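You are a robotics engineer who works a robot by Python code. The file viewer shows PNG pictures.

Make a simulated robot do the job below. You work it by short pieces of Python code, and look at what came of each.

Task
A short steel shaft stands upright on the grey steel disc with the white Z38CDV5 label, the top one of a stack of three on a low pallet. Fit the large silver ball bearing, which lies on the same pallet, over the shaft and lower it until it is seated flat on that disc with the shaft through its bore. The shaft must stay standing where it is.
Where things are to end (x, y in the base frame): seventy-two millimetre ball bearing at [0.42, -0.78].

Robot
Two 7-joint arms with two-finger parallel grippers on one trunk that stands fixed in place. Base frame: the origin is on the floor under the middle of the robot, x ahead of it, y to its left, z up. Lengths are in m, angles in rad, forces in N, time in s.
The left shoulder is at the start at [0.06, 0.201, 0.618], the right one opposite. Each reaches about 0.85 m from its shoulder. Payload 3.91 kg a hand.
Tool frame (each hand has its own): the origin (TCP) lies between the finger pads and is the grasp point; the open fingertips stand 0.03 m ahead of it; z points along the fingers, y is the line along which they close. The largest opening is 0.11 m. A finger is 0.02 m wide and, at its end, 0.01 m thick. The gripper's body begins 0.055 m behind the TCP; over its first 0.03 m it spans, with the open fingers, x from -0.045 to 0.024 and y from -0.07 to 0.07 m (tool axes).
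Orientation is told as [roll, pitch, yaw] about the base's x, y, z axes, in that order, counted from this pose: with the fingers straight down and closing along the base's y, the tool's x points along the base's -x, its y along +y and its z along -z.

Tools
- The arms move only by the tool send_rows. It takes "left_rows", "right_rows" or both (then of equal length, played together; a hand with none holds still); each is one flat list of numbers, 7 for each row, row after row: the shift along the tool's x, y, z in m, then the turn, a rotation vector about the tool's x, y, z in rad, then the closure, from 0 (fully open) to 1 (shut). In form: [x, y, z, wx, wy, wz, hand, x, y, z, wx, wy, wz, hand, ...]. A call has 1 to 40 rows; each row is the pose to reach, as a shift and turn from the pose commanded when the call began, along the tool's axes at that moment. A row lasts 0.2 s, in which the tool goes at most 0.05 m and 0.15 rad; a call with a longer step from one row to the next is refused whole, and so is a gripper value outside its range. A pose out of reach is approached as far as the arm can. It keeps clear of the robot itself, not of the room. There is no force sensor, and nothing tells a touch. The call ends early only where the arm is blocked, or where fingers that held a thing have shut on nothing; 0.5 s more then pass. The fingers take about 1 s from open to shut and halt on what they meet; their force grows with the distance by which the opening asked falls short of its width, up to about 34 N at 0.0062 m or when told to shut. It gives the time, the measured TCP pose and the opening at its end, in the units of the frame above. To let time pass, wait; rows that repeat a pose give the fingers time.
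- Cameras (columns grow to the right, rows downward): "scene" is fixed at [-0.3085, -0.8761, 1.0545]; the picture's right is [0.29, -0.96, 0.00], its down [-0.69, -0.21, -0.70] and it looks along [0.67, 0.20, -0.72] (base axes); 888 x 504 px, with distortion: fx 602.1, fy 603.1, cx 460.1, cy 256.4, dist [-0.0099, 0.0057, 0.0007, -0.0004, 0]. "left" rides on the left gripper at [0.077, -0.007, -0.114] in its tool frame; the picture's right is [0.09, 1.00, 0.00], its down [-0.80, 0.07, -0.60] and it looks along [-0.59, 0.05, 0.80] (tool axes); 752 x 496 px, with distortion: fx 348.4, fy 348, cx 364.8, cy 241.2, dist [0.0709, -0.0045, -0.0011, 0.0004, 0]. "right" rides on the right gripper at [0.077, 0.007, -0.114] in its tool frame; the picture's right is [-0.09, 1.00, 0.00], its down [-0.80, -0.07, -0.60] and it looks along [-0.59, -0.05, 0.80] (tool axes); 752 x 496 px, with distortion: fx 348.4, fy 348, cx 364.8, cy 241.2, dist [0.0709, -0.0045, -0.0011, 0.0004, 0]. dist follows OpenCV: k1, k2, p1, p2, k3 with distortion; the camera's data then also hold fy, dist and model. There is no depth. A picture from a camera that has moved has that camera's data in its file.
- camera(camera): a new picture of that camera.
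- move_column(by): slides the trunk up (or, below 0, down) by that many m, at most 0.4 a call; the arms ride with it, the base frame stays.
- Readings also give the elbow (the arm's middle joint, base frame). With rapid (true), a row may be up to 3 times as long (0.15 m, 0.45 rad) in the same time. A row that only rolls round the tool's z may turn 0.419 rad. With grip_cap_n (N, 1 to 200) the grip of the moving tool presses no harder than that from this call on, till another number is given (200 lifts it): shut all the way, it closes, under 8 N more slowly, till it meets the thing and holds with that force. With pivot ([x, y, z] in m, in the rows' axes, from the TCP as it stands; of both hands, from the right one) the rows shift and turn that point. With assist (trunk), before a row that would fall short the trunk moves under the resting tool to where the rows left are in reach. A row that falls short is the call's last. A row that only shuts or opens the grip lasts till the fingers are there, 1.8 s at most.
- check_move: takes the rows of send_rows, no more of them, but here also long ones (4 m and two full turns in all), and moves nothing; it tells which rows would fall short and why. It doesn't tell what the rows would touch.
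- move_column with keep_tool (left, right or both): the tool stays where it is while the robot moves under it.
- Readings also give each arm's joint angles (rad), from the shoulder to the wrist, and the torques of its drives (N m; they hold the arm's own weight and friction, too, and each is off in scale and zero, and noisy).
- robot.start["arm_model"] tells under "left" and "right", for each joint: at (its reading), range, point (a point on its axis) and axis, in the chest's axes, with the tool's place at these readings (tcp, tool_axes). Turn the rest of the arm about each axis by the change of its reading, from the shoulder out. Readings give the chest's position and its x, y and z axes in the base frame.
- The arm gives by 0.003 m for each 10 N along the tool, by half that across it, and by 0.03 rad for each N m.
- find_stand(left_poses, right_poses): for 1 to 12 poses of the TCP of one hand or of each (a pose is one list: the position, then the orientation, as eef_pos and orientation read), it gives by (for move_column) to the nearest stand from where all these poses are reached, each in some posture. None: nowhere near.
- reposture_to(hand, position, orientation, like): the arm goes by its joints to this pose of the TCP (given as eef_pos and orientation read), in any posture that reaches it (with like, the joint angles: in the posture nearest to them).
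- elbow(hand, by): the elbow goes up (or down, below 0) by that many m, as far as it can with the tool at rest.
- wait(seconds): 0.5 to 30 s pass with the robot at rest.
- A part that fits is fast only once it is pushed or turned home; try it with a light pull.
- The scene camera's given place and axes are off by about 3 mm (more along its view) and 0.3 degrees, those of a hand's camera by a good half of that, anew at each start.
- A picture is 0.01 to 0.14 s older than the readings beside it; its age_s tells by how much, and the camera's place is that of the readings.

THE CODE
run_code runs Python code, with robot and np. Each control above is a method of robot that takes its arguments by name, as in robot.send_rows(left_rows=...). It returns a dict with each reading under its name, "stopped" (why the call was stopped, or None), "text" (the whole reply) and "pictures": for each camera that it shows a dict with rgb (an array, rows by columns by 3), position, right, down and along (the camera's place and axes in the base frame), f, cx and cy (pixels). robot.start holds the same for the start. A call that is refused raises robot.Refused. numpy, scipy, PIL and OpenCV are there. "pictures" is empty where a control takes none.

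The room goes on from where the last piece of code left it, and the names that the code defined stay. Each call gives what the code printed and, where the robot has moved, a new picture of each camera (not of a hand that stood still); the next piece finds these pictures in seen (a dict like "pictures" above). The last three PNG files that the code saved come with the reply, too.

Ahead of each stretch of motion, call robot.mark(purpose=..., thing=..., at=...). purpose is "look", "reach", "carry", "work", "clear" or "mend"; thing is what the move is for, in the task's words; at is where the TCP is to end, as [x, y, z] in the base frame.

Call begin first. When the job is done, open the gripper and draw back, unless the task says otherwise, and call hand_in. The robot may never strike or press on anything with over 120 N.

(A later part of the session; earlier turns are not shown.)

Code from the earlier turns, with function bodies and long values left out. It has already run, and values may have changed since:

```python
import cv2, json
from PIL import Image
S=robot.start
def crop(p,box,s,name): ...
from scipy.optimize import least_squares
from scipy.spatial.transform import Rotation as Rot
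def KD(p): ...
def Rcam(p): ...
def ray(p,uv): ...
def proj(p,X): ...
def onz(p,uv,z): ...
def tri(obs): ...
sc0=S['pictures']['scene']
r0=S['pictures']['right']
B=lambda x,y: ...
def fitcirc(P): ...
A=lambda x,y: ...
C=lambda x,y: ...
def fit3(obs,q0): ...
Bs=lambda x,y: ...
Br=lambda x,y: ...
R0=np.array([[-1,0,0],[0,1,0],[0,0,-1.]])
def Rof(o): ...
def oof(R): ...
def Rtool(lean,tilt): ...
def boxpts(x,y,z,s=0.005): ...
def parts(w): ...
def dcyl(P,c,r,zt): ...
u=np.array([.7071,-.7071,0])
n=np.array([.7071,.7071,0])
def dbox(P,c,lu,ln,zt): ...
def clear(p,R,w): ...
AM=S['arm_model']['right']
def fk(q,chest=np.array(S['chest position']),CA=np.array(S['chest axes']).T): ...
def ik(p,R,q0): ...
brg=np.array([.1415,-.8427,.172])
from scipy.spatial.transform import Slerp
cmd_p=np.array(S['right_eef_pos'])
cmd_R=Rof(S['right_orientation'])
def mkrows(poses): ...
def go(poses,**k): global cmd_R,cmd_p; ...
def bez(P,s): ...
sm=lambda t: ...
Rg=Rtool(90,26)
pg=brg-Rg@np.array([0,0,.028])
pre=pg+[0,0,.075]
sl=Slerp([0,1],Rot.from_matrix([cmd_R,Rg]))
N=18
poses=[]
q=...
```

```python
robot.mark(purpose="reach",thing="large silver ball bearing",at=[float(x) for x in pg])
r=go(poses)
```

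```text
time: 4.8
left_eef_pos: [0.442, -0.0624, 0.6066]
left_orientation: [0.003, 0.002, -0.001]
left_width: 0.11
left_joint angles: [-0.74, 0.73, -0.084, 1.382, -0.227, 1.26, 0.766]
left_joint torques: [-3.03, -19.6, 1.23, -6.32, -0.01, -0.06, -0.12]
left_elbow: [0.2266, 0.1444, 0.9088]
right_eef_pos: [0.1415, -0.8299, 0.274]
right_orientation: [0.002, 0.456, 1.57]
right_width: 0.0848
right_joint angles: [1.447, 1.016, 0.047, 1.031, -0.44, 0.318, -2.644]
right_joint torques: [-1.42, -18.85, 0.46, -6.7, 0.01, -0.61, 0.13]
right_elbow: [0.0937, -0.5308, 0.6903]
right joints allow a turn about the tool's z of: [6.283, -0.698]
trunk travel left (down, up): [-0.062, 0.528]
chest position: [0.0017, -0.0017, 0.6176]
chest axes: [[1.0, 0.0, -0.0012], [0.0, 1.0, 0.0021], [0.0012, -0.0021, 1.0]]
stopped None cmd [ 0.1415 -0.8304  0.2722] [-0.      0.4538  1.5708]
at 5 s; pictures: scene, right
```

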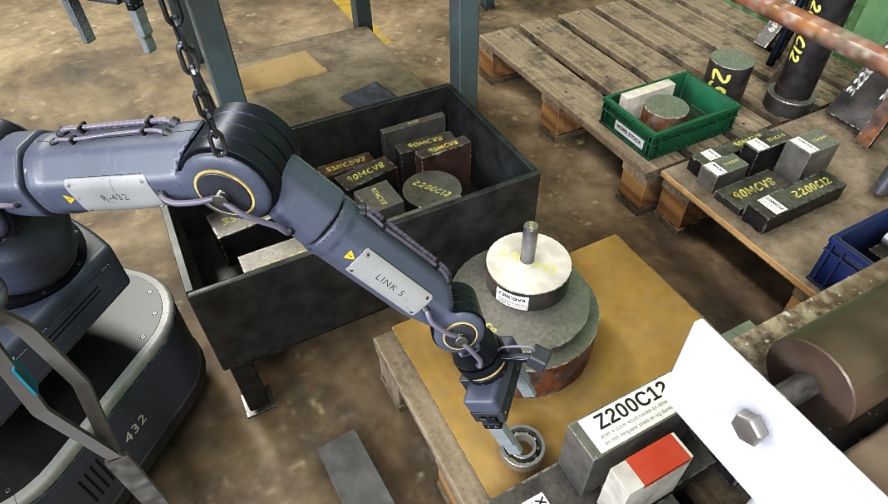

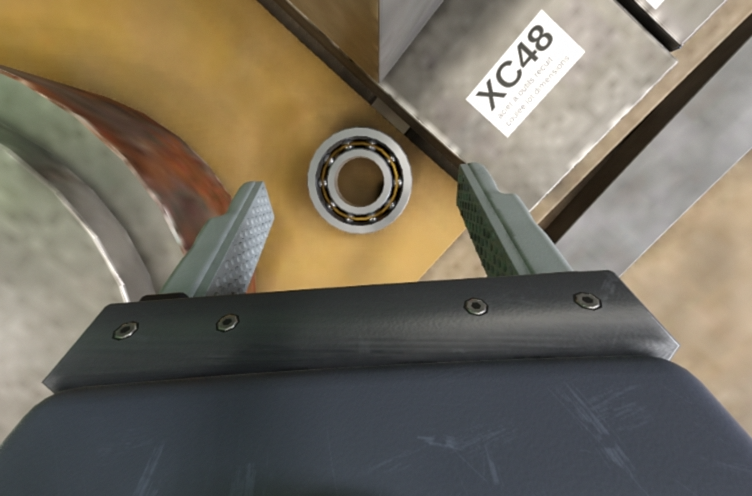

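```python
from scipy.ndimage import map_coordinates,gaussian_filter1d
r1=seen['right'];sc1=seen['scene'];rd1=r
print({a:b for a,b in r1.items() if a!='rgb'})
def edges(p,c,rad,span=0.003,angs=range(0,360,6),ax=np.eye(3)):
    img=np.array(p['rgb'],float);out=[]
    for a in angs:
        a=np.radians(a);rs=np.linspace(rad-span,rad+span,61)
        P=np.array(c)+np.outer(rs,ax[:,0]*np.cos(a)+ax[:,1]*np.sin(a));uv=proj(p,P)
        v=np.stack([map_coordinates(img[...,k],[uv[:,1],uv[:,0]],order=1) for k in range(3)],1)
        g=np.linalg.norm(gaussian_filter1d(v,3,axis=0,order=1),axis=1)
        out.append(uv[np.argmax(g)])
    return np.array(out)
def overlay(p,box,s,name,sets):
    im=np.array(Image.fromarray(np.array(p['rgb']).astype(np.uint8)).crop(box).resize(((box[2]-box[0])*s,(box[3]-box[1])*s),Image.BICUBIC))
    for uv,col in sets:
        for x,y in np.atleast_2d(uv): cv2.circle(im,(int(round((x+.5-box[0])*s)),int(round((y+.5-box[1])*s))),2,col,-1)
    Image.fromarray(im).save(name)
def circ(c,r,ax=np.eye(3),n=72):
    a=np.linspace(0,2*np.pi,n,endpoint=False);return np.array(c)+r*(np.outer(np.cos(a),ax[:,0])+np.outer(np.sin(a),ax[:,1]))
c=onz(r1,(359.5,181),.18)
eo=edges(r1,c,.0355,.0025);ei=edges(r1,c,.0165,.002)
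for z in (.172,.176,.18,.184):
    print(z,fitcirc(onz(r1,eo,z)),fitcirc(onz(r1,ei,z)))
cc=proj(r1,np.r_[fitcirc(onz(r1,eo,.18))[0][:2],.18])
print(tri([(r1,cc),(r0,Br(440,412))]),tri([(r1,cc),(sc0,Bs(425,353))]))
print('label',tri([(r1,(466,103)),(r0,B(548,315))]),'plate',tri([(r1,(379,80)),(r0,B(578,478))]))
pm=np.array(r['right_eef_pos']);Rm=Rof(r['right_orientation']);w=r['right_width']
tips=np.array([[x,y*w/2,.03] for x in(-.01,0,.01) for y in(-1,1)])@Rm.T+pm
overlay(r1,(220,90,520,280),4,'a.png',[(eo,(255,0,0)),(ei,(0,255,0)),(proj(r1,tips),(255,0,255))])
overlay(r1,(0,0,752,496),2,'b.png',[(proj(r1,circ([.354,-.788,.252],.131,n=200)),(255,0,0)),(proj(r1,circ([.359,-.782,.274],.1186,n=200)),(0,255,0)),(proj(r1,np.array([.038,-.8137,.192])+np.outer(np.linspace(0,.13,30),u)),(0,0,255))])
overlay(sc1,(450,330,580,480),7,'c.png',[(proj(sc1,tips),(255,0,255))])
```

```text
{'position': array([ 0.1366, -0.8473,  0.4118]), 'right': array([-0.9958,  0.0829, -0.0388]), 'down': array([0.0746, 0.9806, 0.1812]), 'along': array([ 0.0531,  0.1775, -0.9827]), 'f': 348.4, 'cx': 364.8, 'cy': 241.2, 'fy': 348.0, 'dist': array([ 0.0709, -0.0045, -0.0011,  0.0004,  0.    ]), 'model': 'radial', 'age_s': 0.098}
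0.172 (array([ 0.1499, -0.8451,  0.0353]), np.float64(0.0005037155123289797)) (array([ 0.1495, -0.8448,  0.0163]), np.float64(0.001113848146571967))
0.176 (array([ 0.1497, -0.8451,  0.0347]), np.float64(0.0004953132519245965)) (array([ 0.1493, -0.8448,  0.0161]), np.float64(0.0010952685295906733))
0.18 (array([ 0.1495, -0.8452,  0.0341]), np.float64(0.0004869109915205741)) (array([ 0.149 , -0.8448,  0.0158]), np.float64(0.0010766889126253287))
0.184 (array([ 0.1492, -0.8452,  0.0335]), np.float64(0.00047850873113496756)) (array([ 0.1488, -0.8449,  0.0155]), np.float64(0.0010581092956466701))
(array([ 0.1471, -0.8463,  0.1748]), [array([ 3.82, -2.16]), array([1.49, 1.8 ])]) (array([ 0.1504, -0.8431,  0.1617]), [array([0.41, 2.71]), array([1.19, 0.25])])
label (array([ 0.0786, -0.8883,  0.1852]), [array([ 4.34, -4.72]), array([2.96, 1.7 ])]) plate (array([ 0.1301, -0.9058,  0.1841]), [array([ 3.3 , -3.35]), array([1.97, 1.35])])
at 5 s; pictures: a.png, b.png, c.png
```

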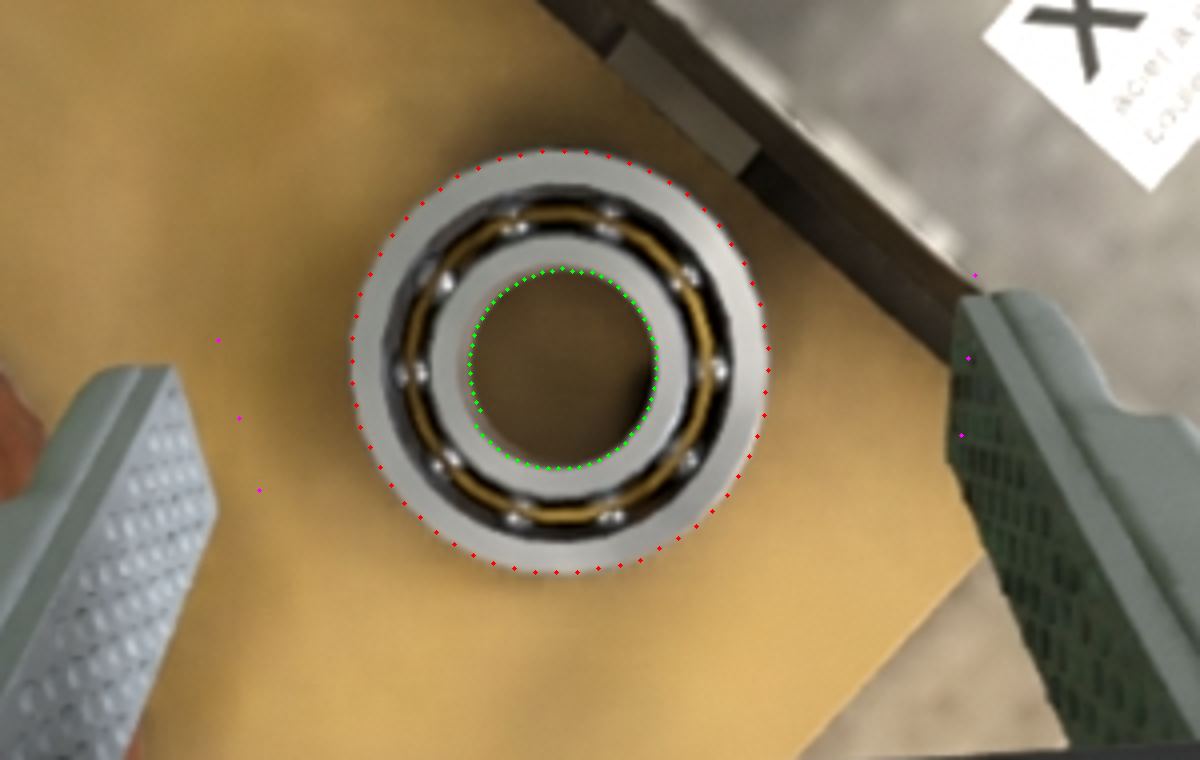

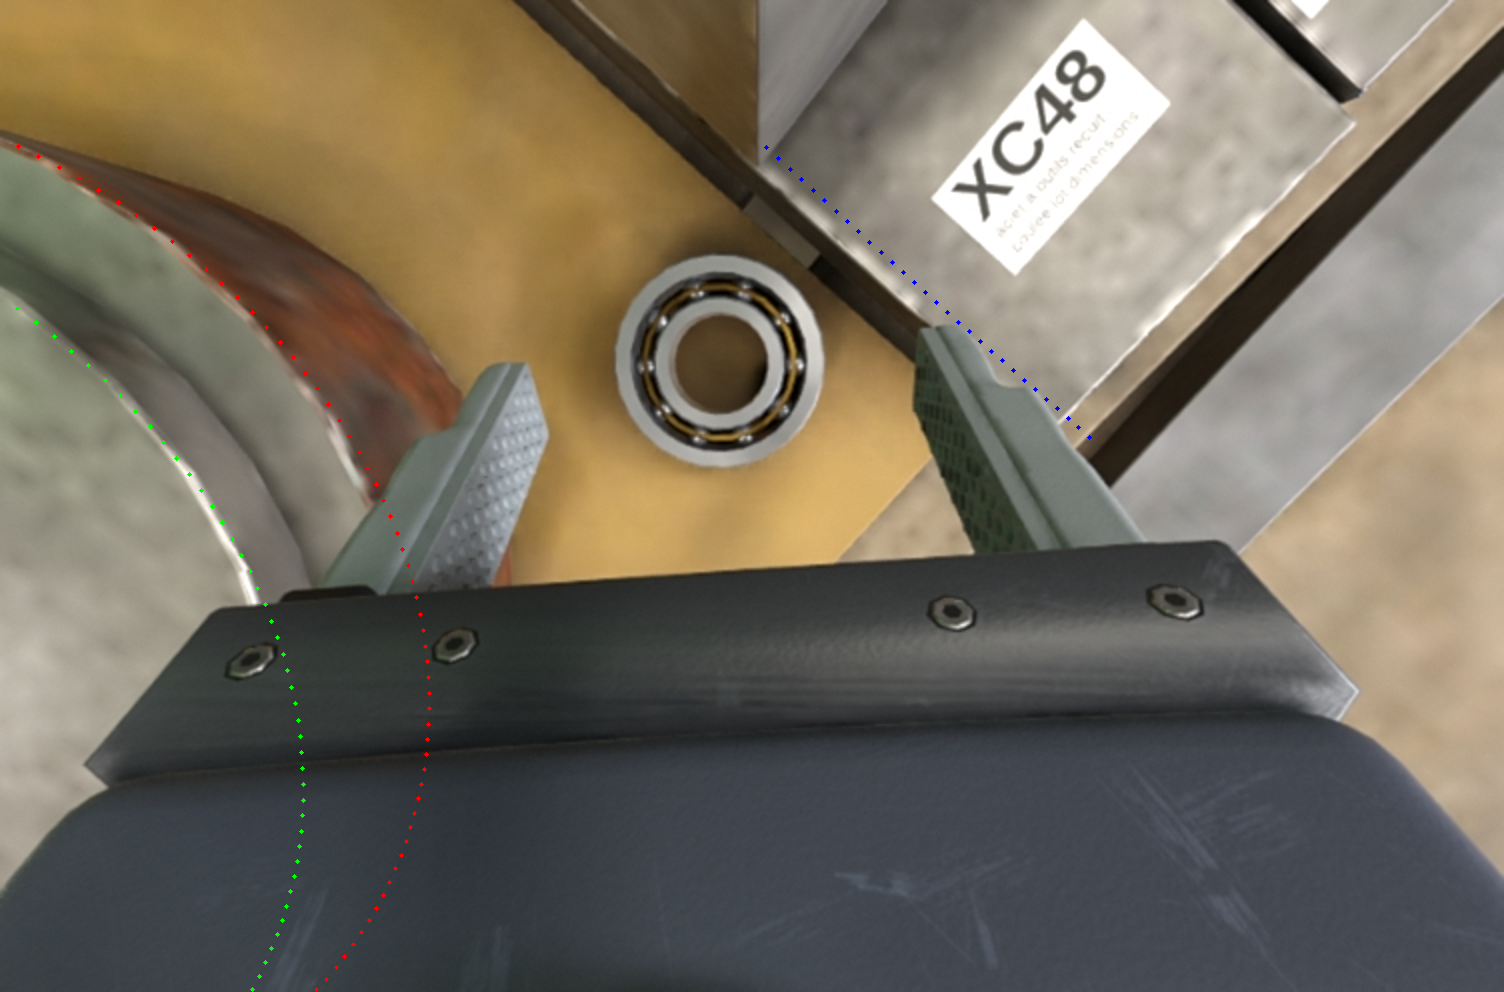

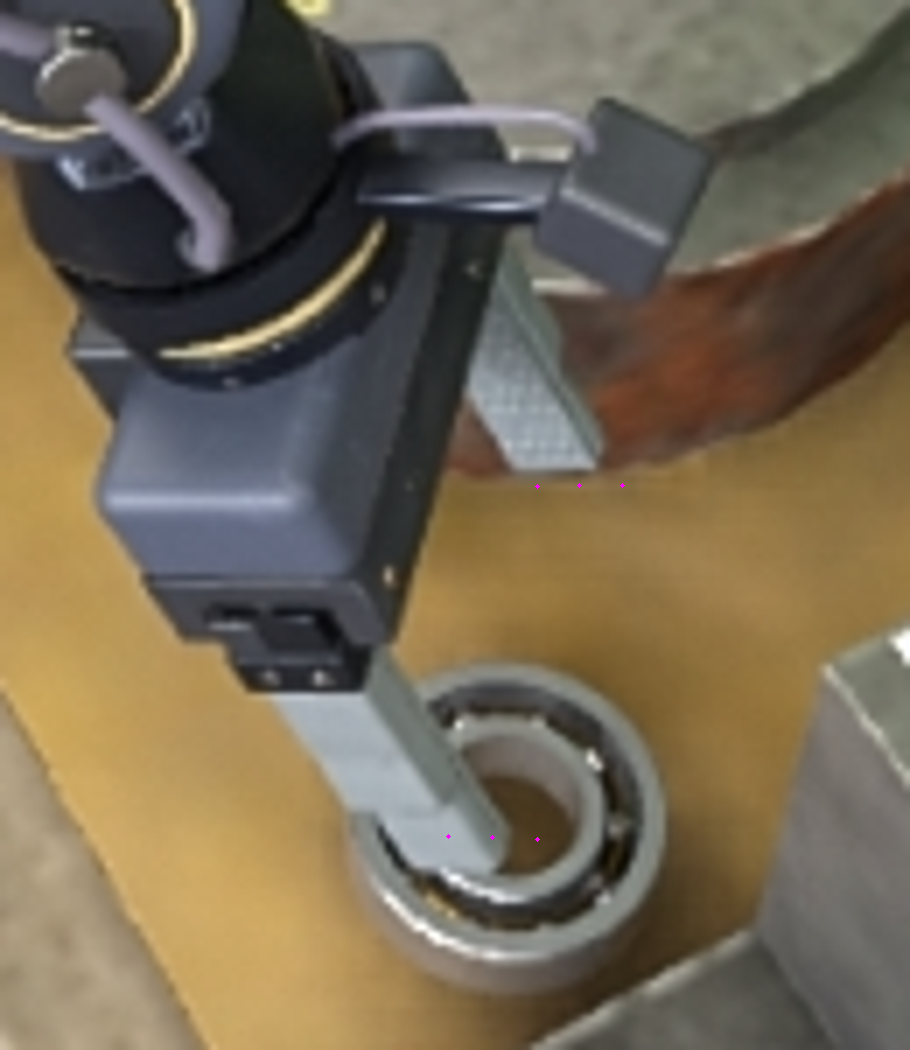

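```python
def tiles(items,name,h=10,s=12,cols=5):
    T=[]
    for p,(x,y),lab in items:
        img=np.array(p['rgb']).astype(np.uint8)
        M=np.array([[s,0,h*s-s*x],[0,s,h*s-s*y]],float)
        t=cv2.warpAffine(img,M,(2*h*s,2*h*s),flags=cv2.INTER_CUBIC)
        cv2.drawMarker(t,(h*s,h*s),(255,0,0),cv2.MARKER_CROSS,14,1)
        cv2.putText(t,f"{lab} {x:.1f},{y:.1f}",(3,14),0,.45,(0,255,255),1)
        t[-1]=0;t[:,-1]=0;T.append(t)
    while len(T)%cols:T.append(T[0]*0)
    Image.fromarray(np.vstack([np.hstack(T[i:i+cols]) for i in range(0,len(T),cols)])).save(name)
H=lambda x,y:(x/2-.5,y/2-.5)
A4=lambda x,y:(440+x/4-.5,340+y/4-.5)
pics=dict(sc0=sc0,r0=r0,r1=r1,sc1=sc1)
PT={
'L1':dict(r0=B(548,315),r1=H(931,198),sc0=A4(407,607)),
'L2':dict(r0=B(585,222),r1=H(1017,275)),
'L3':dict(r0=B(372,70),r1=H(1171,103)),
'L4':dict(r0=B(338,175),r1=H(1084,18)),
'blk':dict(r0=B(578,478),r1=H(759,163),sc0=A4(472,492)),
'pc':dict(r0=B(722,170),r1=H(1056,424),sc0=A4(190,645)),
}
tiles([(pics[k],uv,n+' '+k) for n,d in PT.items() for k,uv in d.items()],'a.png')
Z=lambda x,y:(220+x/4-.5,90+y/4-.5)
Z7=lambda x,y:(450+x/7-.5,330+y/7-.5)
Z5=lambda x,y:(170+x/5-.5,100+y/5-.5)
FT=[('r1',Z(173,366),(1,-1)),('r1',Z(218,512),(-1,-1)),('r1',Z(960,296),(1,1)),('r1',Z(946,452),(-1,1)),
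('r0',(235,182.5),(1,-1)),('r0',(247,216),(-1,-1)),('r0',(489,161),(1,1)),('r0',(484,199),(-1,1)),
('sc1',Z7(597,467),(1,-1)),('sc1',Z7(515,468),(-1,-1)),('sc1',Z7(511,838),(1,1)),
('sc0',Z5(428,876),(1,1)),('sc0',Z5(469,822),(-1,1))]
tiles([(pics[k],uv,k+str(s)) for k,uv,s in FT],'b.png')
```

```text
at 5 s; pictures: a.png, b.png
```

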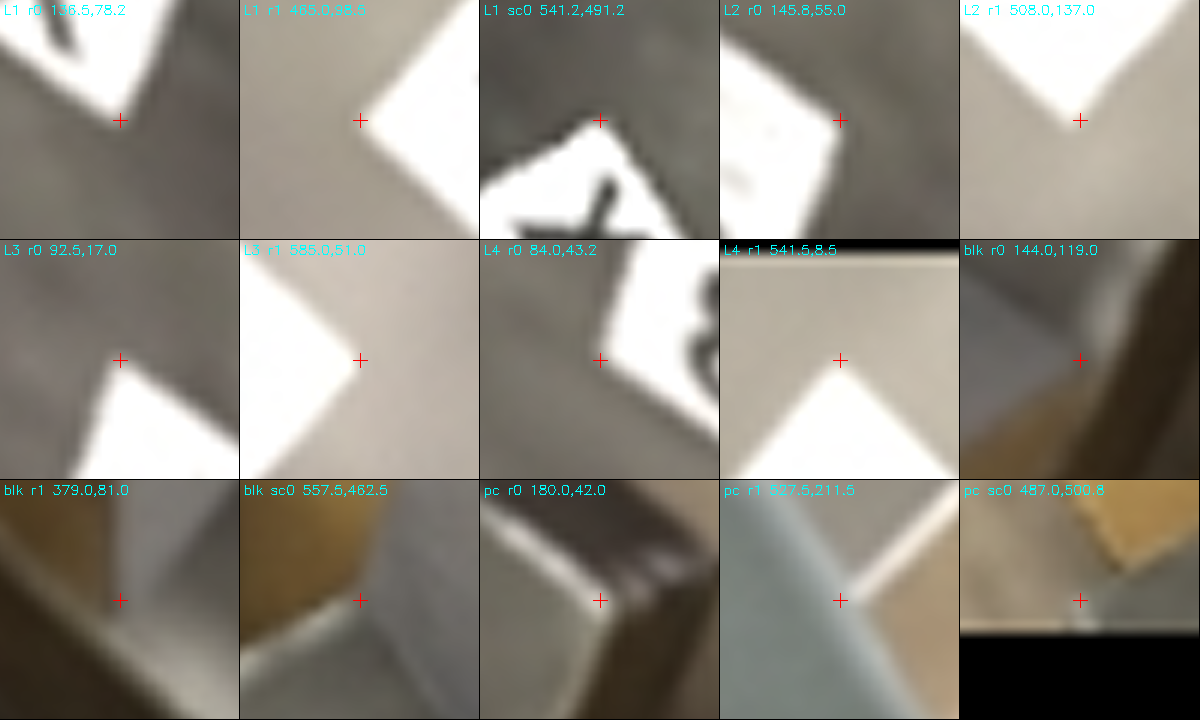

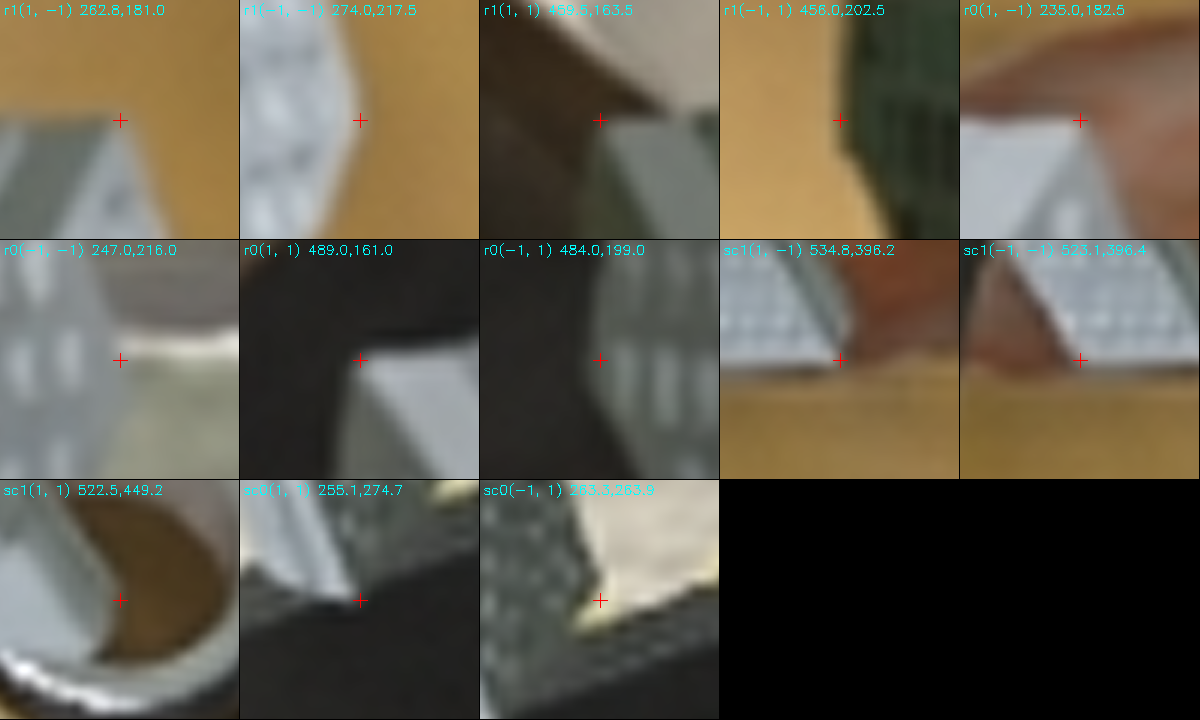

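```python
def adj(p,d,tool=None,dt=None):
    Rc=Rcam(p);pos=p['position']+Rc.T@d[:3];M=Rc.T@Rot.from_rotvec(d[3:6]).as_matrix()
    if dt is not None:
        Q=Rot.from_rotvec(dt[3:]).as_matrix();pos=tool+Q@(pos-tool)+dt[:3];M=Q@M
    o=dict(p);o.update(position=pos,right=M[:,0],down=M[:,1],along=M[:,2]);return o
A5=lambda x,y:(430+x/5-.5,200+y/5-.5)
C6=lambda x,y:(200+x/6-.5,160+y/6-.5)
PT={
'L1':dict(r0=(136.5,79.1),r1=(465,98.6),sc0=(541.2,490.7)),
'L2':dict(r0=(146,55.5),r1=(507.3,137.8)),
'L3':dict(r0=(92.1,16.6),r1=(585,51)),
'L4':dict(r0=(84,43.2),r1=(541.4,8.5)),
'blk':dict(r0=(144.3,119),r1=(378.7,83),sc0=(557.3,462)),
'bt1':dict(sc0=A4(513,342),r0=B(388,598)),'bt2':dict(sc0=A4(615,482),r0=B(135,463)),'bb2':dict(sc0=A4(566,622),r0=B(392,360)),
'lb':dict(sc0=A4(551,325),r0=B(358,630)),'lb2':dict(sc0=A4(646,455),r0=B(133,508)),'board':dict(sc0=(391.5,327),r0=(390,204))}
for i,(a,c) in enumerate([((337,428),(465,709)),((496,486),(232,694)),((490,554),(268,614)),((330,492),(488,630)),((316,655),(390,425)),((135,492),(712,560))]):
    PT['z%d'%i]=dict(sc0=A5(*a),r0=C6(*c))
FT=[('r1',(262.6,181),(1,-1)),('r1',(274.2,218),(-1,-1)),('r1',(459.5,163.3),(1,1)),('r1',(456,203.5),(-1,1)),
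('r0',(235,182.5),(1,-1)),('r0',(247.3,216.5),(-1,-1)),('r0',(488.5,160.7),(1,1)),('r0',(483,201),(-1,1)),
('sc1',(534.8,396.4),(1,-1)),('sc1',(523.1,396.6),(-1,-1)),('sc1',(522.5,449.2),(1,1)),
('sc0',(255.1,274.7),(1,1)),('sc0',(263.5,263.9),(-1,1))]
SCR=[('r1',H(251,661),0),('r1',H(455,644),1),('r1',H(952,612),2),('r1',H(1175,601),3),('sc0',Z5(745,706),0),('sc0',Z5(645,686),1),('sc0',Z5(413,630),2),('sc1',Z7(390,575),3),('sc1',Z7(408,485),2),('sc1',Z7(473,268),1)]
tools={'0':(np.array(S['right_eef_pos']),Rof(S['right_orientation'])),'1':(pm,Rm)}
BC=dict(r1=eo[::5],sc0=np.array([Bs(*a) for a in [(200,350),(260,205),(420,145),(570,200),(654,370),(600,510),(430,575),(270,510)]]),r0=np.array([Br(*a) for a in [(182,330),(230,205),(370,157),(560,230),(700,470),(650,600),(520,652),(300,560)]]))
names=list(PT)
X0=np.array([tri([(pics[k],uv) for k,uv in PT[n_].items()])[0] for n_ in names])
def unpack(x):
    dh,ds=x[:6],x[6:12];dt={'0':x[12:18],'1':x[18:24]}
    cams={k:(adj(p,ds) if k[0]=='s' else adj(p,dh,tools[k[-1]][0],dt[k[-1]])) for k,p in pics.items()}
    T={k:(tools[k][0]+dt[k][:3],Rot.from_rotvec(dt[k][3:]).as_matrix()@tools[k][1]) for k in tools}
    return cams,T
W={'0':.1103,'1':.0848}
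def res(x,sp=.001,sr=.003):
    cams,T=unpack(x)
    o=[x[:3]/.002,x[3:6]/.0035,x[6:9]/[.003,.003,.005],x[9:12]/.005,x[12:15]/sp,x[15:18]/sr,x[18:21]/sp,x[21:24]/sr]
    hw,dw0,dw1,tz=x[24:28];o.append([(hw-.01)/.001,dw0/.001,dw1/.002,(tz-.03)/.0005])
    for k,uv,(sx,sy) in FT:
        p,R=T[k[-1]];w=W[k[-1]]+(dw0 if k[-1]=='0' else dw1)
        o.append((proj(cams[k],p+R@[sx*hw,sy*w/2,tz])-uv)/.7)
    sx,sz,y1,y2=x[28:32]
    for k,uv,i in SCR:
        p,R=T[k[-1]];o.append((proj(cams[k],p+R@[sx,[-y2,-y1,y1,y2][i],sz])-uv)/.7)
    b=x[32:36];o.append([(b[3]-.0357)/.0003])
    for k,uv in BC.items():
        P=onz(cams[k],uv,b[2]);o.append((np.hypot(*(P[:,:2]-b[:2]).T)-b[3])/(.0004 if k=='r1' else .0012))
    X=x[36:].reshape(-1,3)
    for n_,Xi in zip(names,X):
        for k,uv in PT[n_].items():o.append((proj(cams[k],Xi)-uv)/.5)
    o.append((X[1:5,2]-X[0,2])/.0005)
    return np.concatenate(o)
x0=np.r_[np.zeros(24),.01,0,0,.03,.024,-.065,.024,.044,.147,-.845,.175,.036,X0.ravel()]
for sp,sr in((.0003,.001),(.002,.005),(.001,.003)):
    s=least_squares(res,x0,args=(sp,sr),x_scale=.001);x=s.x
    sd=np.sqrt(np.diag(np.linalg.inv(s.jac.T@s.jac)))
    print('cost',2*s.cost,len(s.fun)-len(x));print(x[:24].reshape(4,6));print(x[24:32],'brg',x[32:36],sd[32:36])
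print(dict(zip(names,x[36:].reshape(-1,3))))
print(np.round(s.fun,1))
```

```text
cost 279.8010392665356 92
[[ 0.003  -0.0027  0.0006 -0.0028 -0.0032  0.    ]
 [ 0.0019  0.0021 -0.0001  0.0001  0.0034 -0.0022]
 [ 0.0004  0.0002 -0.0001  0.0018 -0.0013  0.0013]
 [-0.0004 -0.0002  0.0001 -0.0009  0.0002 -0.0001]]
[ 0.0098  0.0018  0.003   0.0301  0.0245 -0.066   0.0251  0.0457] brg [ 0.1474 -0.8471  0.1671  0.0358] [0.0004 0.0004 0.0014 0.0002]
cost 246.6269577884244 92
[[ 0.0035 -0.002   0.0006  0.001  -0.0076  0.0012]
 [ 0.0017  0.0003  0.0013 -0.0022  0.0036 -0.0005]
 [ 0.0013  0.0002 -0.0002  0.0052 -0.0025  0.004 ]
 [-0.0015  0.0005  0.0004 -0.0033 -0.0006 -0.0019]]
[ 0.0098  0.0017  0.0029  0.0299  0.0245 -0.0666  0.0249  0.0454] brg [ 0.1469 -0.8469  0.167   0.0359] [0.0017 0.0017 0.0024 0.0002]
cost 252.89629038932026 92
[[ 0.0034 -0.002   0.0006  0.0006 -0.0071  0.0009]
 [ 0.0018  0.0006  0.0002 -0.0017  0.0038 -0.0012]
 [ 0.0011  0.0003 -0.0002  0.0041 -0.0028  0.0035]
 [-0.0012 -0.0001  0.0002 -0.0026  0.0001 -0.001 ]]
[ 0.0098  0.0017  0.003   0.0299  0.0244 -0.0665  0.025   0.0455] brg [ 0.1471 -0.8474  0.1669  0.0359] [0.0009 0.001  0.0018 0.0002]
{'L1': array([ 0.0777, -0.891 ,  0.1803]), 'L2': array([ 0.0526, -0.8657,  0.1802]), 'L3': array([ 0.0102, -0.9086,  0.1801]), 'L4': array([ 0.035 , -0.9334,  0.1805]), 'blk': array([ 0.1289, -0.9055,  0.1803]), 'bt1': array([ 0.1297, -0.9062,  0.2912]), 'bt2': array([ 0.0879, -0.9472,  0.2943]), 'bb2': array([ 0.0876, -0.9476,  0.1813]), 'lb': array([ 0.1377, -0.9176,  0.2944]), 'lb2': array([ 0.0996, -0.9556,  0.2947]), 'board': array([ 0.3177, -0.5606,  0.1476]), 'z0': array([ 0.3529, -0.7487,  0.289 ]), 'z1': array([ 0.3404, -0.8057,  0.2917]), 'z2': array([ 0.3414, -0.8067,  0.2568]), 'z3': array([ 0.3511, -0.7483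,  0.2584]), 'z4': array([ 0.2867, -0.76  ,  0.2515]), 'z5': array([ 0.3334, -0.6835,  0.2568])}
[ 1.7 -1.   0.3  0.2 -2.   0.3  0.6  0.2  0.  -0.3  0.8 -0.2  1.1  0.3
 -0.2  1.4 -0.9  1.2 -1.2 -0.1  0.2 -0.9  0.  -0.3 -0.2  1.7  1.5 -0.2
  4.3 -1.5  3.2 -2.5  3.2 -0.6  3.8 -2.5 -5.7  0.4 -4.3  4.  -5.7  1.6
 -4.9  0.5 -0.1  1.1 -0.2  0.9 -0.7  0.4 -0.6  0.4 -0.1 -1.7  1.4 -1.4
 -0.4  0.1 -0.2  0.8  1.4  0.6 -0.4  0.3  0.2 -0.3  0.   0.8  0.  -0.3
  1.6 -0.8  0.3  0.1  0.7  0.7 -0.1  0.  -0.5  0.3  0.7 -0.1 -0.5 -0.2
 -0.3 -0.2  0.3 -0.4 -0.6 -0.2  0.2  0.   0.3  0.6  0.7  0.3  0.3  0.3
  0.1 -0.2 -0.4  0.5  0.6 -0.3 -0.9 -0.5  0.4  0.6  0.1 -0.2  0.4  0.2
  0.1 -0.2  0.7  0.4  0.1  0.  -0.9 -0.4 -0.   1.  -0.1  0.5 -0.4  0.4
 -1.  -0.1  0.2 -0.   0.2  0.4 -0.6  0.1 -0.5 -0.   0.  -0.   0.  -0.3
  0.6 -0.1  0.6 -0.   0.  -0.   0.   0.1 -0.2  0.  -0.2 -0.1  0.5  0.
  0.5 -0.2  1.1  0.1  1.1  0.  -0.1 -0.  -0.1  0.  -0.1 -0.  -0.1 -0.1
  0.4 -0.   0.4  0.1 -0.4 -0.  -0.4 -0.2 -0.5  0.4 -0.1]
at 5 s; pictures: none, as the robot has not moved
```

```python
def res(x,sp=.001,sr=.003):
    cams,T=unpack(x)
    o=[x[:3]/.002,x[3:6]/.0035,x[6:9]/[.003,.003,.005],x[9:12]/.005,x[12:15]/sp,x[15:18]/sr,x[18:21]/sp,x[21:24]/sr]
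    hw,dw0,dw1,tz=x[24:28];o.append([(hw-.01)/.001,dw0/.003,dw1/.003,(tz-.03)/.0005]);o.append(x[-2:]/.003)
    for k,uv,(sx,sy) in FT:
        p,R=T[k[-1]];w=W[k[-1]]+(dw0 if k[-1]=='0' else dw1)
        o.append((proj(cams[k],p+R@[sx*hw,sy*w/2+x[-2+int(k[-1])],tz])-uv)/.7)
    sx,sz,y1,y2=x[28:32]
    for k,uv,i in SCR:
        p,R=T[k[-1]];o.append((proj(cams[k],p+R@[sx,[-y2,-y1,y1,y2][i],sz])-uv)/.7)
    b=x[32:36];o.append([(b[3]-.0357)/.0003])
    for k,uv in BC.items():
        P=onz(cams[k],uv,b[2]);o.append((np.hypot(*(P[:,:2]-b[:2]).T)-b[3])/(.0004 if k=='r1' else .0012))
    X=x[36:-2].reshape(-1,3)
    for n_,Xi in zip(names,X):
        for k,uv in PT[n_].items():o.append((proj(cams[k],Xi)-uv)/.5)
    o.append((X[1:5,2]-X[0,2])/.0005)
    return np.concatenate(o)
for sp,sr in((.0003,.001),(.002,.005),(.001,.003)):
    s=least_squares(res,np.r_[x0,0,0],args=(sp,sr),x_scale=.001);x=s.x
    sd=np.sqrt(np.diag(np.linalg.inv(s.jac.T@s.jac)))
    print('cost',2*s.cost,len(s.fun)-len(x));print(x[:24].reshape(4,6));print(x[24:32],x[-2:],'brg',x[32:36],sd[32:36])
    cams,T=unpack(x);print('brg rel. TCP',x[32:35]-T['1'][0])
XX=dict(zip(names,x[36:-2].reshape(-1,3)));print(XX)
print(np.round(s.fun[:76],1))
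xs=x.copy()
print('d1',fit3([(cams['sc0'],[A5(*a) for a in [(82,580),(120,680),(170,735),(300,818),(500,858),(650,828),(780,740),(840,640),(848,560),(820,480)]]),(cams['r0'],[C6(*a) for a in [(270,224),(400,230),(530,272),(670,352),(770,460),(830,590)]]),(cams['r1'],[H(*a) for a in [(5,142),(110,200),(225,305),(305,392),(362,487)]])],[.37,-.78,.24,.13]))
print('d2',fit3([(cams['sc0'],[A5(*a) for a in [(103,470),(125,580),(230,695),(400,757),(560,758),(700,700),(790,580),(800,480),(760,385),(200,295),(130,380)]]),(cams['r0'],[C6(*a) for a in [(290,330),(430,340),(560,385),(700,490),(790,620),(812,720)]]),(cams['r1'],[H(*a) for a in [(5,292),(183,466),(250,595)]])],[.37,-.78,.27,.12]))
print('d3',fit3([(cams['sc0'],[A5(*a) for a in [(280,300),(305,385),(400,455),(500,474),(620,450),(700,380),(711,320),(670,228),(570,172),(430,162),(330,205)]]),(cams['r0'],[C6(*a) for a in [(100,810),(160,752),(250,712),(350,704),(450,725),(540,778)]])],[.41,-.78,.3,.07]))
# bearing thickness and board height
for z in (.144,.147,.15,.153):
    print(z,[round(float(np.linalg.norm(onz(cams['sc0'],Bs(*a),z)[:2]-x[32:34])),4) for a in [(420,622),(300,590)]],[round(float(np.linalg.norm(onz(cams['sc0'],Bs(*a),z)[:2]-x[32:34])),4) for a in [(420,307)]], 'board edge u',[round(float(onz(cams[k],uv,z)@u),4) for k,uv in [('r1',H(835,563)),('r1',H(930,460)),('r0',B(772,217)),('r0',B(1038,418)),('sc0',A4(203,633)),('sc0',A4(3,290))]])
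```

```text
cost 76.5561118780242 92
[[ 0.0028 -0.0023  0.0003 -0.0017  0.0008  0.0005]
 [ 0.004   0.0015 -0.0014 -0.0002  0.0002 -0.0021]
 [ 0.0002 -0.0001  0.0001 -0.0006 -0.0007  0.0005]
 [-0.0002  0.0001 -0.0001 -0.0003 -0.0002 -0.0002]]
[ 0.0098  0.0014  0.0031  0.0297  0.024  -0.0661  0.0253  0.046 ] [ 0.0024 -0.0004] brg [ 0.1467 -0.8465  0.1675  0.0358] [0.0004 0.0004 0.0014 0.0002]
brg rel. TCP [ 0.0055 -0.0168 -0.1064]
cost 64.83232980459105 92
[[ 0.0027 -0.0018 -0.0001  0.0016  0.001   0.0014]
 [ 0.0027 -0.0001  0.0004 -0.0023  0.0012 -0.0005]
 [ 0.001  -0.0002  0.0002 -0.0007 -0.0018  0.0001]
 [-0.0014  0.0014 -0.0002 -0.0026 -0.0028 -0.0016]]
[ 0.0098  0.0019  0.0034  0.0299  0.0247 -0.0671  0.0249  0.0454] [ 0.0024 -0.0005] brg [ 0.1458 -0.846   0.1683  0.0357] [0.0017 0.0017 0.0024 0.0002]
brg rel. TCP [ 0.0057 -0.0174 -0.1055]
cost 68.01945208017808 92
[[ 0.0028 -0.0019 -0.0001  0.0013  0.001   0.0013]
 [ 0.0033  0.0001 -0.0006 -0.0019  0.0009 -0.0014]
 [ 0.0008 -0.0003  0.0003 -0.0011 -0.0018  0.0007]
 [-0.0009  0.0006 -0.0003 -0.0016 -0.0012 -0.0007]]
[ 0.0098  0.0018  0.0034  0.0299  0.0244 -0.0668  0.0251  0.0457] [ 0.0024 -0.0005] brg [ 0.1461 -0.8465  0.168   0.0358] [0.001  0.001  0.0018 0.0002]
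brg rel. TCP [ 0.0055 -0.0173 -0.1057]
{'L1': array([ 0.0771, -0.8901,  0.1815]), 'L2': array([ 0.052 , -0.8649,  0.1814]), 'L3': array([ 0.0096, -0.9078,  0.1813]), 'L4': array([ 0.0345, -0.9325,  0.1818]), 'blk': array([ 0.1282, -0.9044,  0.1815]), 'bt1': array([ 0.1293, -0.9054,  0.2922]), 'bt2': array([ 0.0876, -0.9465,  0.2951]), 'bb2': array([ 0.0871, -0.9466,  0.1823]), 'lb': array([ 0.1373, -0.9168,  0.2953]), 'lb2': array([ 0.0993, -0.9549,  0.2955]), 'board': array([ 0.3155, -0.5597,  0.1501]), 'z0': array([ 0.3517, -0.7475,  0.2903]), 'z1': array([ 0.3393, -0.8046,  0.2928]), 'z2': array([ 0.3403, -0.8055,  0.258 ]), 'z3': array([ 0.3498, -0.7471,  0.2598]), 'z4': array([ 0.2856, -0.7589,  0.2529]), 'z5': array([ 0.3319, -0.6825,  0.2584])}
[ 1.4 -0.9 -0.   0.4  0.3  0.4  1.1  0.  -0.1 -0.4  0.2 -0.3  0.8 -0.3
  0.3 -0.4 -0.6  0.2 -0.9  0.6 -0.3 -0.5 -0.4 -0.2 -0.2  0.6  1.1 -0.3
  0.8 -0.2  0.4 -1.4 -0.7 -2.2 -0.5 -0.   0.1 -2.2 -0.3 -0.2  0.5  3.6
 -0.5  1.4 -0.4  0.2  0.2  0.5  0.1  0.3 -0.6  0.1 -1.6  0.3 -1.  -1.7
  0.4 -0.7 -0.2  0.4 -0.   0.4  0.4  0.   0.1  0.3  0.7 -0.3  0.6  0.9
 -0.1 -0.2  1.5 -0.7  0.3  0. ]
d1 (array([ 0.3668, -0.7906,  0.2349,  0.1342]), np.float64(0.0020923391217843035))
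d2 (array([ 0.3719, -0.7846,  0.2571,  0.1211]), np.float64(0.001610958621124453))
d3 (array([ 0.4147, -0.7876,  0.2983,  0.0751]), np.float64(0.002413893958963409))
0.144 [0.0329, 0.0341] [0.0201] board edge u [0.6181, 0.6182, 0.622, 0.6209, 0.6215, 0.6203]
0.147 [0.0343, 0.0353] [0.0186] board edge u [0.619, 0.619, 0.6208, 0.6197, 0.6207, 0.6196]
0.15 [0.0356, 0.0366] [0.017] board edge u [0.6198, 0.6199, 0.6196, 0.6185, 0.62, 0.6189]
0.153 [0.037, 0.0379] [0.0155] board edge u [0.6207, 0.6207, 0.6184, 0.6173, 0.6193, 0.6181]
at 5 s; pictures: none, as the robot has not moved
```

```python
def clear(p,R,w):
    o={}
    for k,Q in parts(w).items():
        P=Q@R.T+p
        d=dict(d1=dcyl(P,(.3675,-.791),.135,.236),d2=dcyl(P,(.3725,-.785),.122,.259),d3=dcyl(P,(.4155,-.788),.076,.298),blk=dbox(P,(.1295,-.9055),.2,.06,.296),plate=dbox(P,(.0425,-.8135),.3,.15,.182))
        m=min(d,key=d.get);o[k]=(m,round(float(d[m])*1000))
    return o
Rg=Rtool(84,26);Ld=np.array([np.cos(np.radians(84)),np.sin(np.radians(84)),0])
off=pm-cmd_p
tip=np.array([.1468,-.8472,.1577])-.0025*Ld
pg=tip-.03*Rg[:,2]-off
sl=Slerp([0,1],Rot.from_matrix([cmd_R,Rg]))
poses=[];N=8
for i in range(1,N+1):
    s_=sm(i/N);h=sm(min(1,i/4))
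    p=cmd_p+(pg-cmd_p)*[h,h,s_]
    poses.append((p,sl(h).as_matrix(),.255))
cl=[clear(p+off,R,.085) for p,R,g in poses]
for c_ in cl:print(c_)
assert min(v[1] for c_ in cl for v in c_.values())>=5
robot.mark(purpose="reach",thing="large silver ball bearing",at=[float(x) for x in pg])
r=go(poses)
```

```text
{'f1': ('plate', 60), 'f2': ('d1', 41), 'body': ('d2', 56), 'cam': ('blk', 110)}
{'f1': ('plate', 51), 'f2': ('d1', 35), 'body': ('d2', 45), 'cam': ('blk', 100)}
{'f1': ('plate', 39), 'f2': ('d1', 31), 'body': ('d2', 33), 'cam': ('blk', 86)}
{'f1': ('plate', 25), 'f2': ('d1', 28), 'body': ('d1', 25), 'cam': ('blk', 71)}
{'f1': ('plate', 12), 'f2': ('d1', 26), 'body': ('d1', 11), 'cam': ('blk', 56)}
{'f1': ('plate', 8), 'f2': ('d1', 24), 'body': ('d1', 9), 'cam': ('blk', 43)}
{'f1': ('plate', 8), 'f2': ('d1', 24), 'body': ('d1', 9), 'cam': ('blk', 34)}
{'f1': ('plate', 8), 'f2': ('d1', 24), 'body': ('d1', 9), 'cam': ('blk', 31)}
time: 6.7
left_eef_pos: [0.442, -0.0624, 0.6066]
left_orientation: [0.003, 0.002, -0.001]
left_width: 0.11
left_joint angles: [-0.74, 0.73, -0.084, 1.382, -0.227, 1.26, 0.766]
left_joint torques: [-3.22, -19.46, 1.3, -6.4, 0.03, -0.06, -0.12]
left_elbow: [0.2266, 0.1444, 0.9088]
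right_eef_pos: [0.149, -0.8348, 0.1843]
right_orientation: [0.0, 0.454, 1.467]
right_width: 0.0822
right_joint angles: [1.398, 1.293, -0.031, 0.742, -0.428, 0.347, -2.505]
right_joint torques: [-1.16, -20.08, -0.01, -6.09, -0.05, -0.84, 0.07]
right_elbow: [0.1153, -0.534, 0.5974]
right joints allow a turn about the tool's z of: [6.283, -0.698]
trunk travel left (down, up): [-0.062, 0.528]
chest position: [0.0018, -0.0017, 0.6176]
chest axes: [[1.0, 0.0, -0.0013], [0.0, 1.0, 0.0021], [0.0013, -0.0021, 1.0]]
stopped None cmd [ 0.1479 -0.8371  0.1828] [0.     0.4538 1.4661]
at 7 s; pictures: scene, right
```

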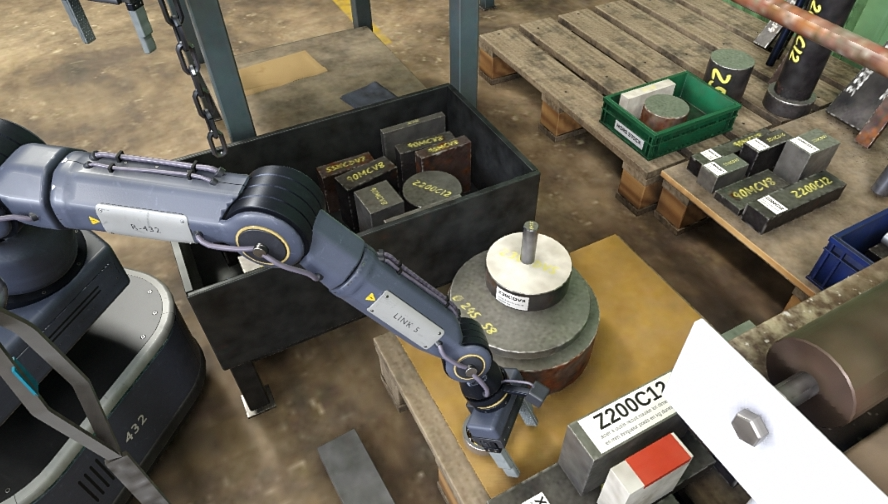

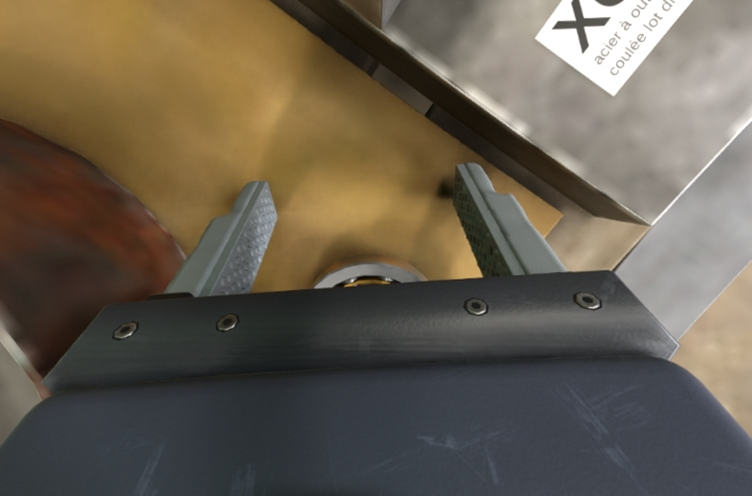

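```python
r2=seen['right'];sc2=seen['scene'];rd2=r
dh,ds=xs[:6],xs[6:12]
r2b=robot.camera(camera='right')['pictures']['right'];sc2b=robot.camera(camera='scene')['pictures']['scene']
crop(sc2b,(430,380,570,500),8,'a.png')
crop(r2b,(230,140,530,320),4,'b.png')
print(np.abs(np.array(r2b['rgb'],float)-np.array(r2['rgb'],float))[250:295,310:430].mean(),np.abs(np.array(r2b['rgb'],float)-np.array(r2['rgb'],float))[150:195,310:430].mean())
c2=adj(r2b,dh)
P=onz(c2,np.array([(315,286),(340,270),(371,263.5),(400,267),(426,280)],float),.168);print(P,fitcirc(P))
```

```text
1.8327160493827162 2.2008641975308643
[[ 0.1733 -0.8106  0.168 ]
 [ 0.1605 -0.816   0.168 ]
 [ 0.146  -0.8165  0.168 ]
 [ 0.1334 -0.8126  0.168 ]
 [ 0.1229 -0.8045  0.168 ]] (array([ 0.1517, -0.7773,  0.0397]), np.float64(7.634205314956816e-05))
at 7 s; pictures: a.png, b.png
```

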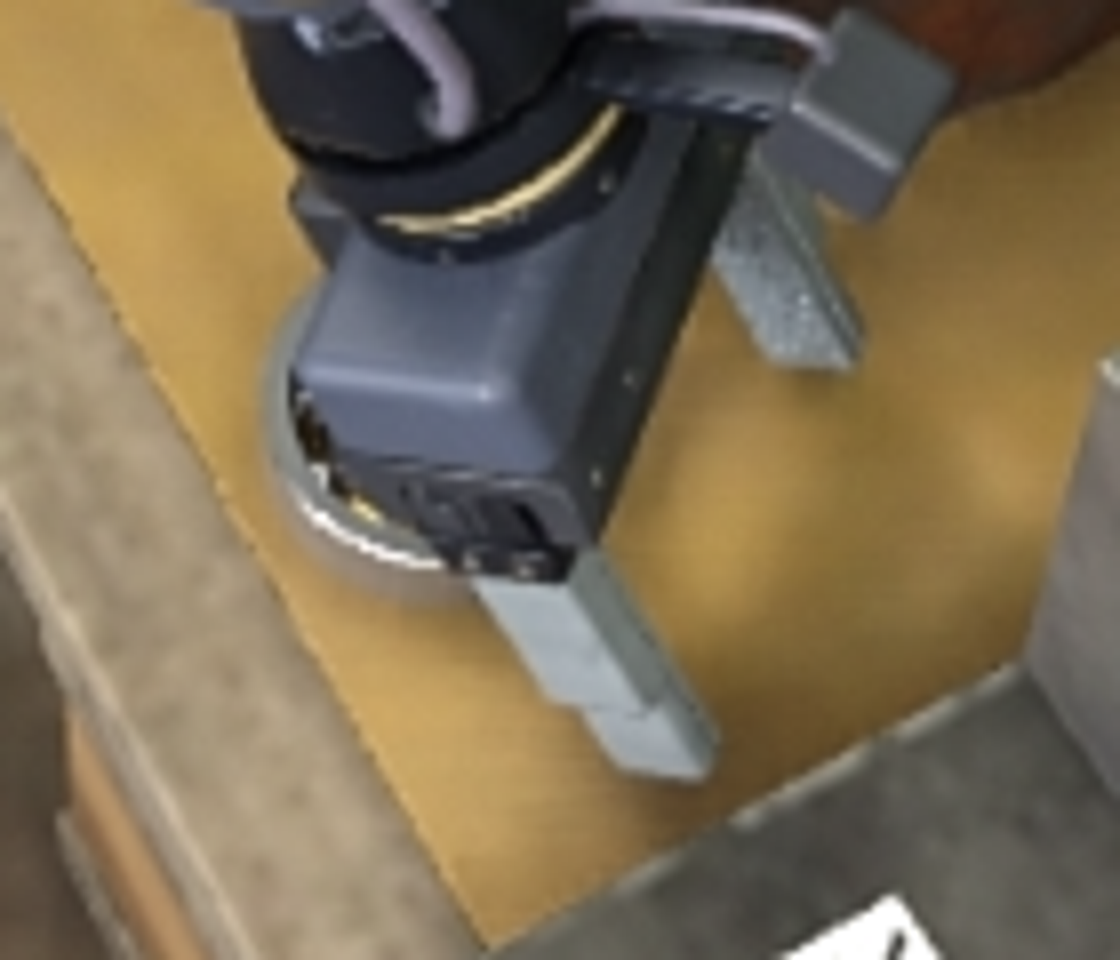

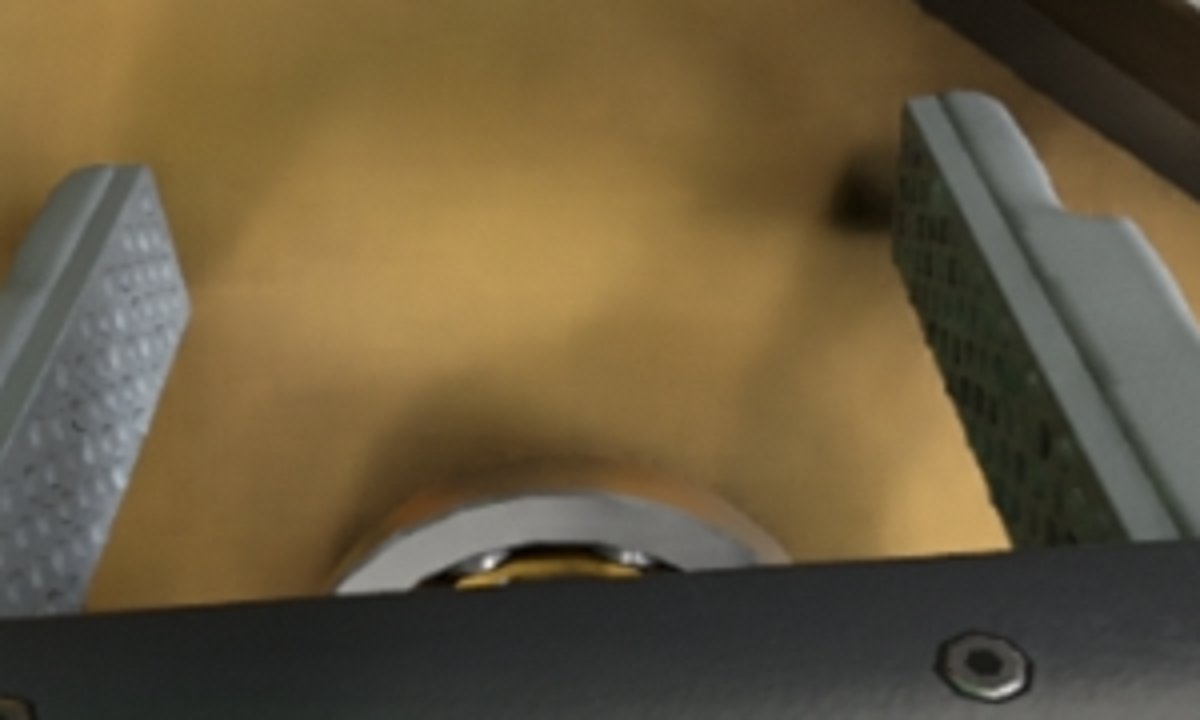

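```python
cs=adj(sc2b,ds)
Y=lambda x,y:(230+x/4-.5,140+y/4-.5);Y8=lambda x,y:(430+x/8-.5,380+y/8-.5)
Ph=onz(c2,np.array([Y(*a) for a in [(338,592),(380,548),(450,512),(545,491),(630,497),(700,521),(758,562)]]),.168)
Ps=onz(cs,np.array([Y8(*a) for a in [(318,285),(280,335),(264,400),(275,470),(315,528),(375,562),(435,572)]]),.168)
for P in (Ph,Ps):
    f=least_squares(lambda q:np.hypot(P[:,0]-q[0],P[:,1]-q[1])-.0357,[.15,-.78]);print(f.x,np.abs(f.fun).max(),fitcirc(P))
# consistency of this view with the fitted points
print(onz(c2,(534.5,38.5),.1815),XX['L1'],onz(c2,(613,96),.1815),XX['L2'])
c1=adj(r1,dh)
print(tri([(c1,PT['L1']['r1']),(c2,(534.5,38.5))]),tri([(c1,PT['L2']['r1']),(c2,(613,96))]))
tiles([(r2b,(534.5,38.5),'L1'),(r2b,(613,96),'L2')],'a.png',cols=2)
for lean in (90,95,100,105):
    R=Rtool(lean,26);Ld=np.array([np.cos(np.radians(lean)),np.sin(np.radians(lean)),0])
    p=np.array([.152,-.779,.1577])-.0025*Ld-.03*R[:,2]
    print(lean,clear(p,R,.094),ik(p,R,rd2['right_joint angles']))
```

```text
[ 0.1526 -0.7819] 0.000450533279535939 (array([ 0.1523, -0.784 ,  0.0338]), np.float64(0.00023552728856915395))
[ 0.1532 -0.7833] 0.0005671476084724292 (array([ 0.1531, -0.7832,  0.0356]), np.float64(0.0005508002332530459))
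[ 0.074  -0.8897  0.1815] [ 0.0771 -0.8901  0.1815] [ 0.0494 -0.8651  0.1815] [ 0.052  -0.8649  0.1814]
(array([ 0.0809, -0.887 ,  0.1963]), [array([0.71, 1.99]), array([-1.44, -3.61])]) (array([ 0.0571, -0.8644,  0.194 ]), [array([0.  , 0.41]), array([-0.02, -0.75])])
90 {'f1': ('plate', 53), 'f2': ('d1', 18), 'body': ('d1', 15), 'cam': ('blk', 86)} (array([ 1.3126,  1.1576, -0.1701,  1.1512, -0.465 ,  0.0586, -2.4342]), np.float64(1.3197556815284635e-08))
95 {'f1': ('plate', 51), 'f2': ('d1', 18), 'body': ('d1', 17), 'cam': ('blk', 84)} (array([ 1.37  ,  1.1498, -0.0908,  1.1572, -0.5024,  0.0447, -2.5449]), np.float64(2.697679635343324e-08))
100 {'f1': ('plate', 48), 'f2': ('d1', 19), 'body': ('d1', 20), 'cam': ('blk', 82)} (array([ 1.4344,  1.1465,  0.0003,  1.1585, -0.5436,  0.0423, -2.6606]), np.float64(2.3689788876443696e-08))
105 {'f1': ('plate', 45), 'f2': ('d1', 21), 'body': ('d1', 24), 'cam': ('blk', 80)} (array([ 1.5043,  1.1493,  0.1023,  1.1552, -0.5869,  0.052 , -2.782 ]), np.float64(4.774611817613524e-08))
at 7 s; pictures: a.png
```

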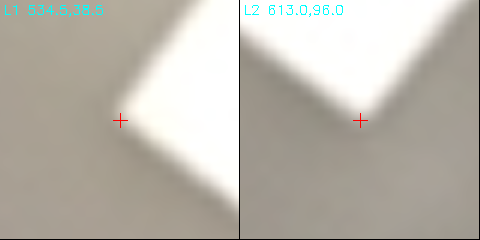

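```python
pics.update(r2=r2b,sc2=sc2b)
it=[('r2',(383,30),'blk'),('r2',(563,214),'bc'),('r0',B(772,217),'bc'),('r2',(651,224),'pc'),('r2',(371,76),'g1'),('r1',H(745,207),'g1'),('r2',(425,115),'g2'),('r1',H(809,267),'g2'),
('r2',Y(150,165),'f'),('r2',Y(191,314),'f'),('r2',Y(907,100),'f'),('r2',Y(892,257),'f'),('sc2',Y8(853,369),'f'),('sc2',Y8(768,367),'f'),('sc2',Y8(719,742),'f'),('sc2',Y8(597,476),'s'),('sc2',Y8(631,378),'s'),('sc2',Y8(724,148),'s')]
tiles([(pics[k],uv,k+l) for k,uv,l in it],'a.png')
```

```text
at 7 s; pictures: a.png
```

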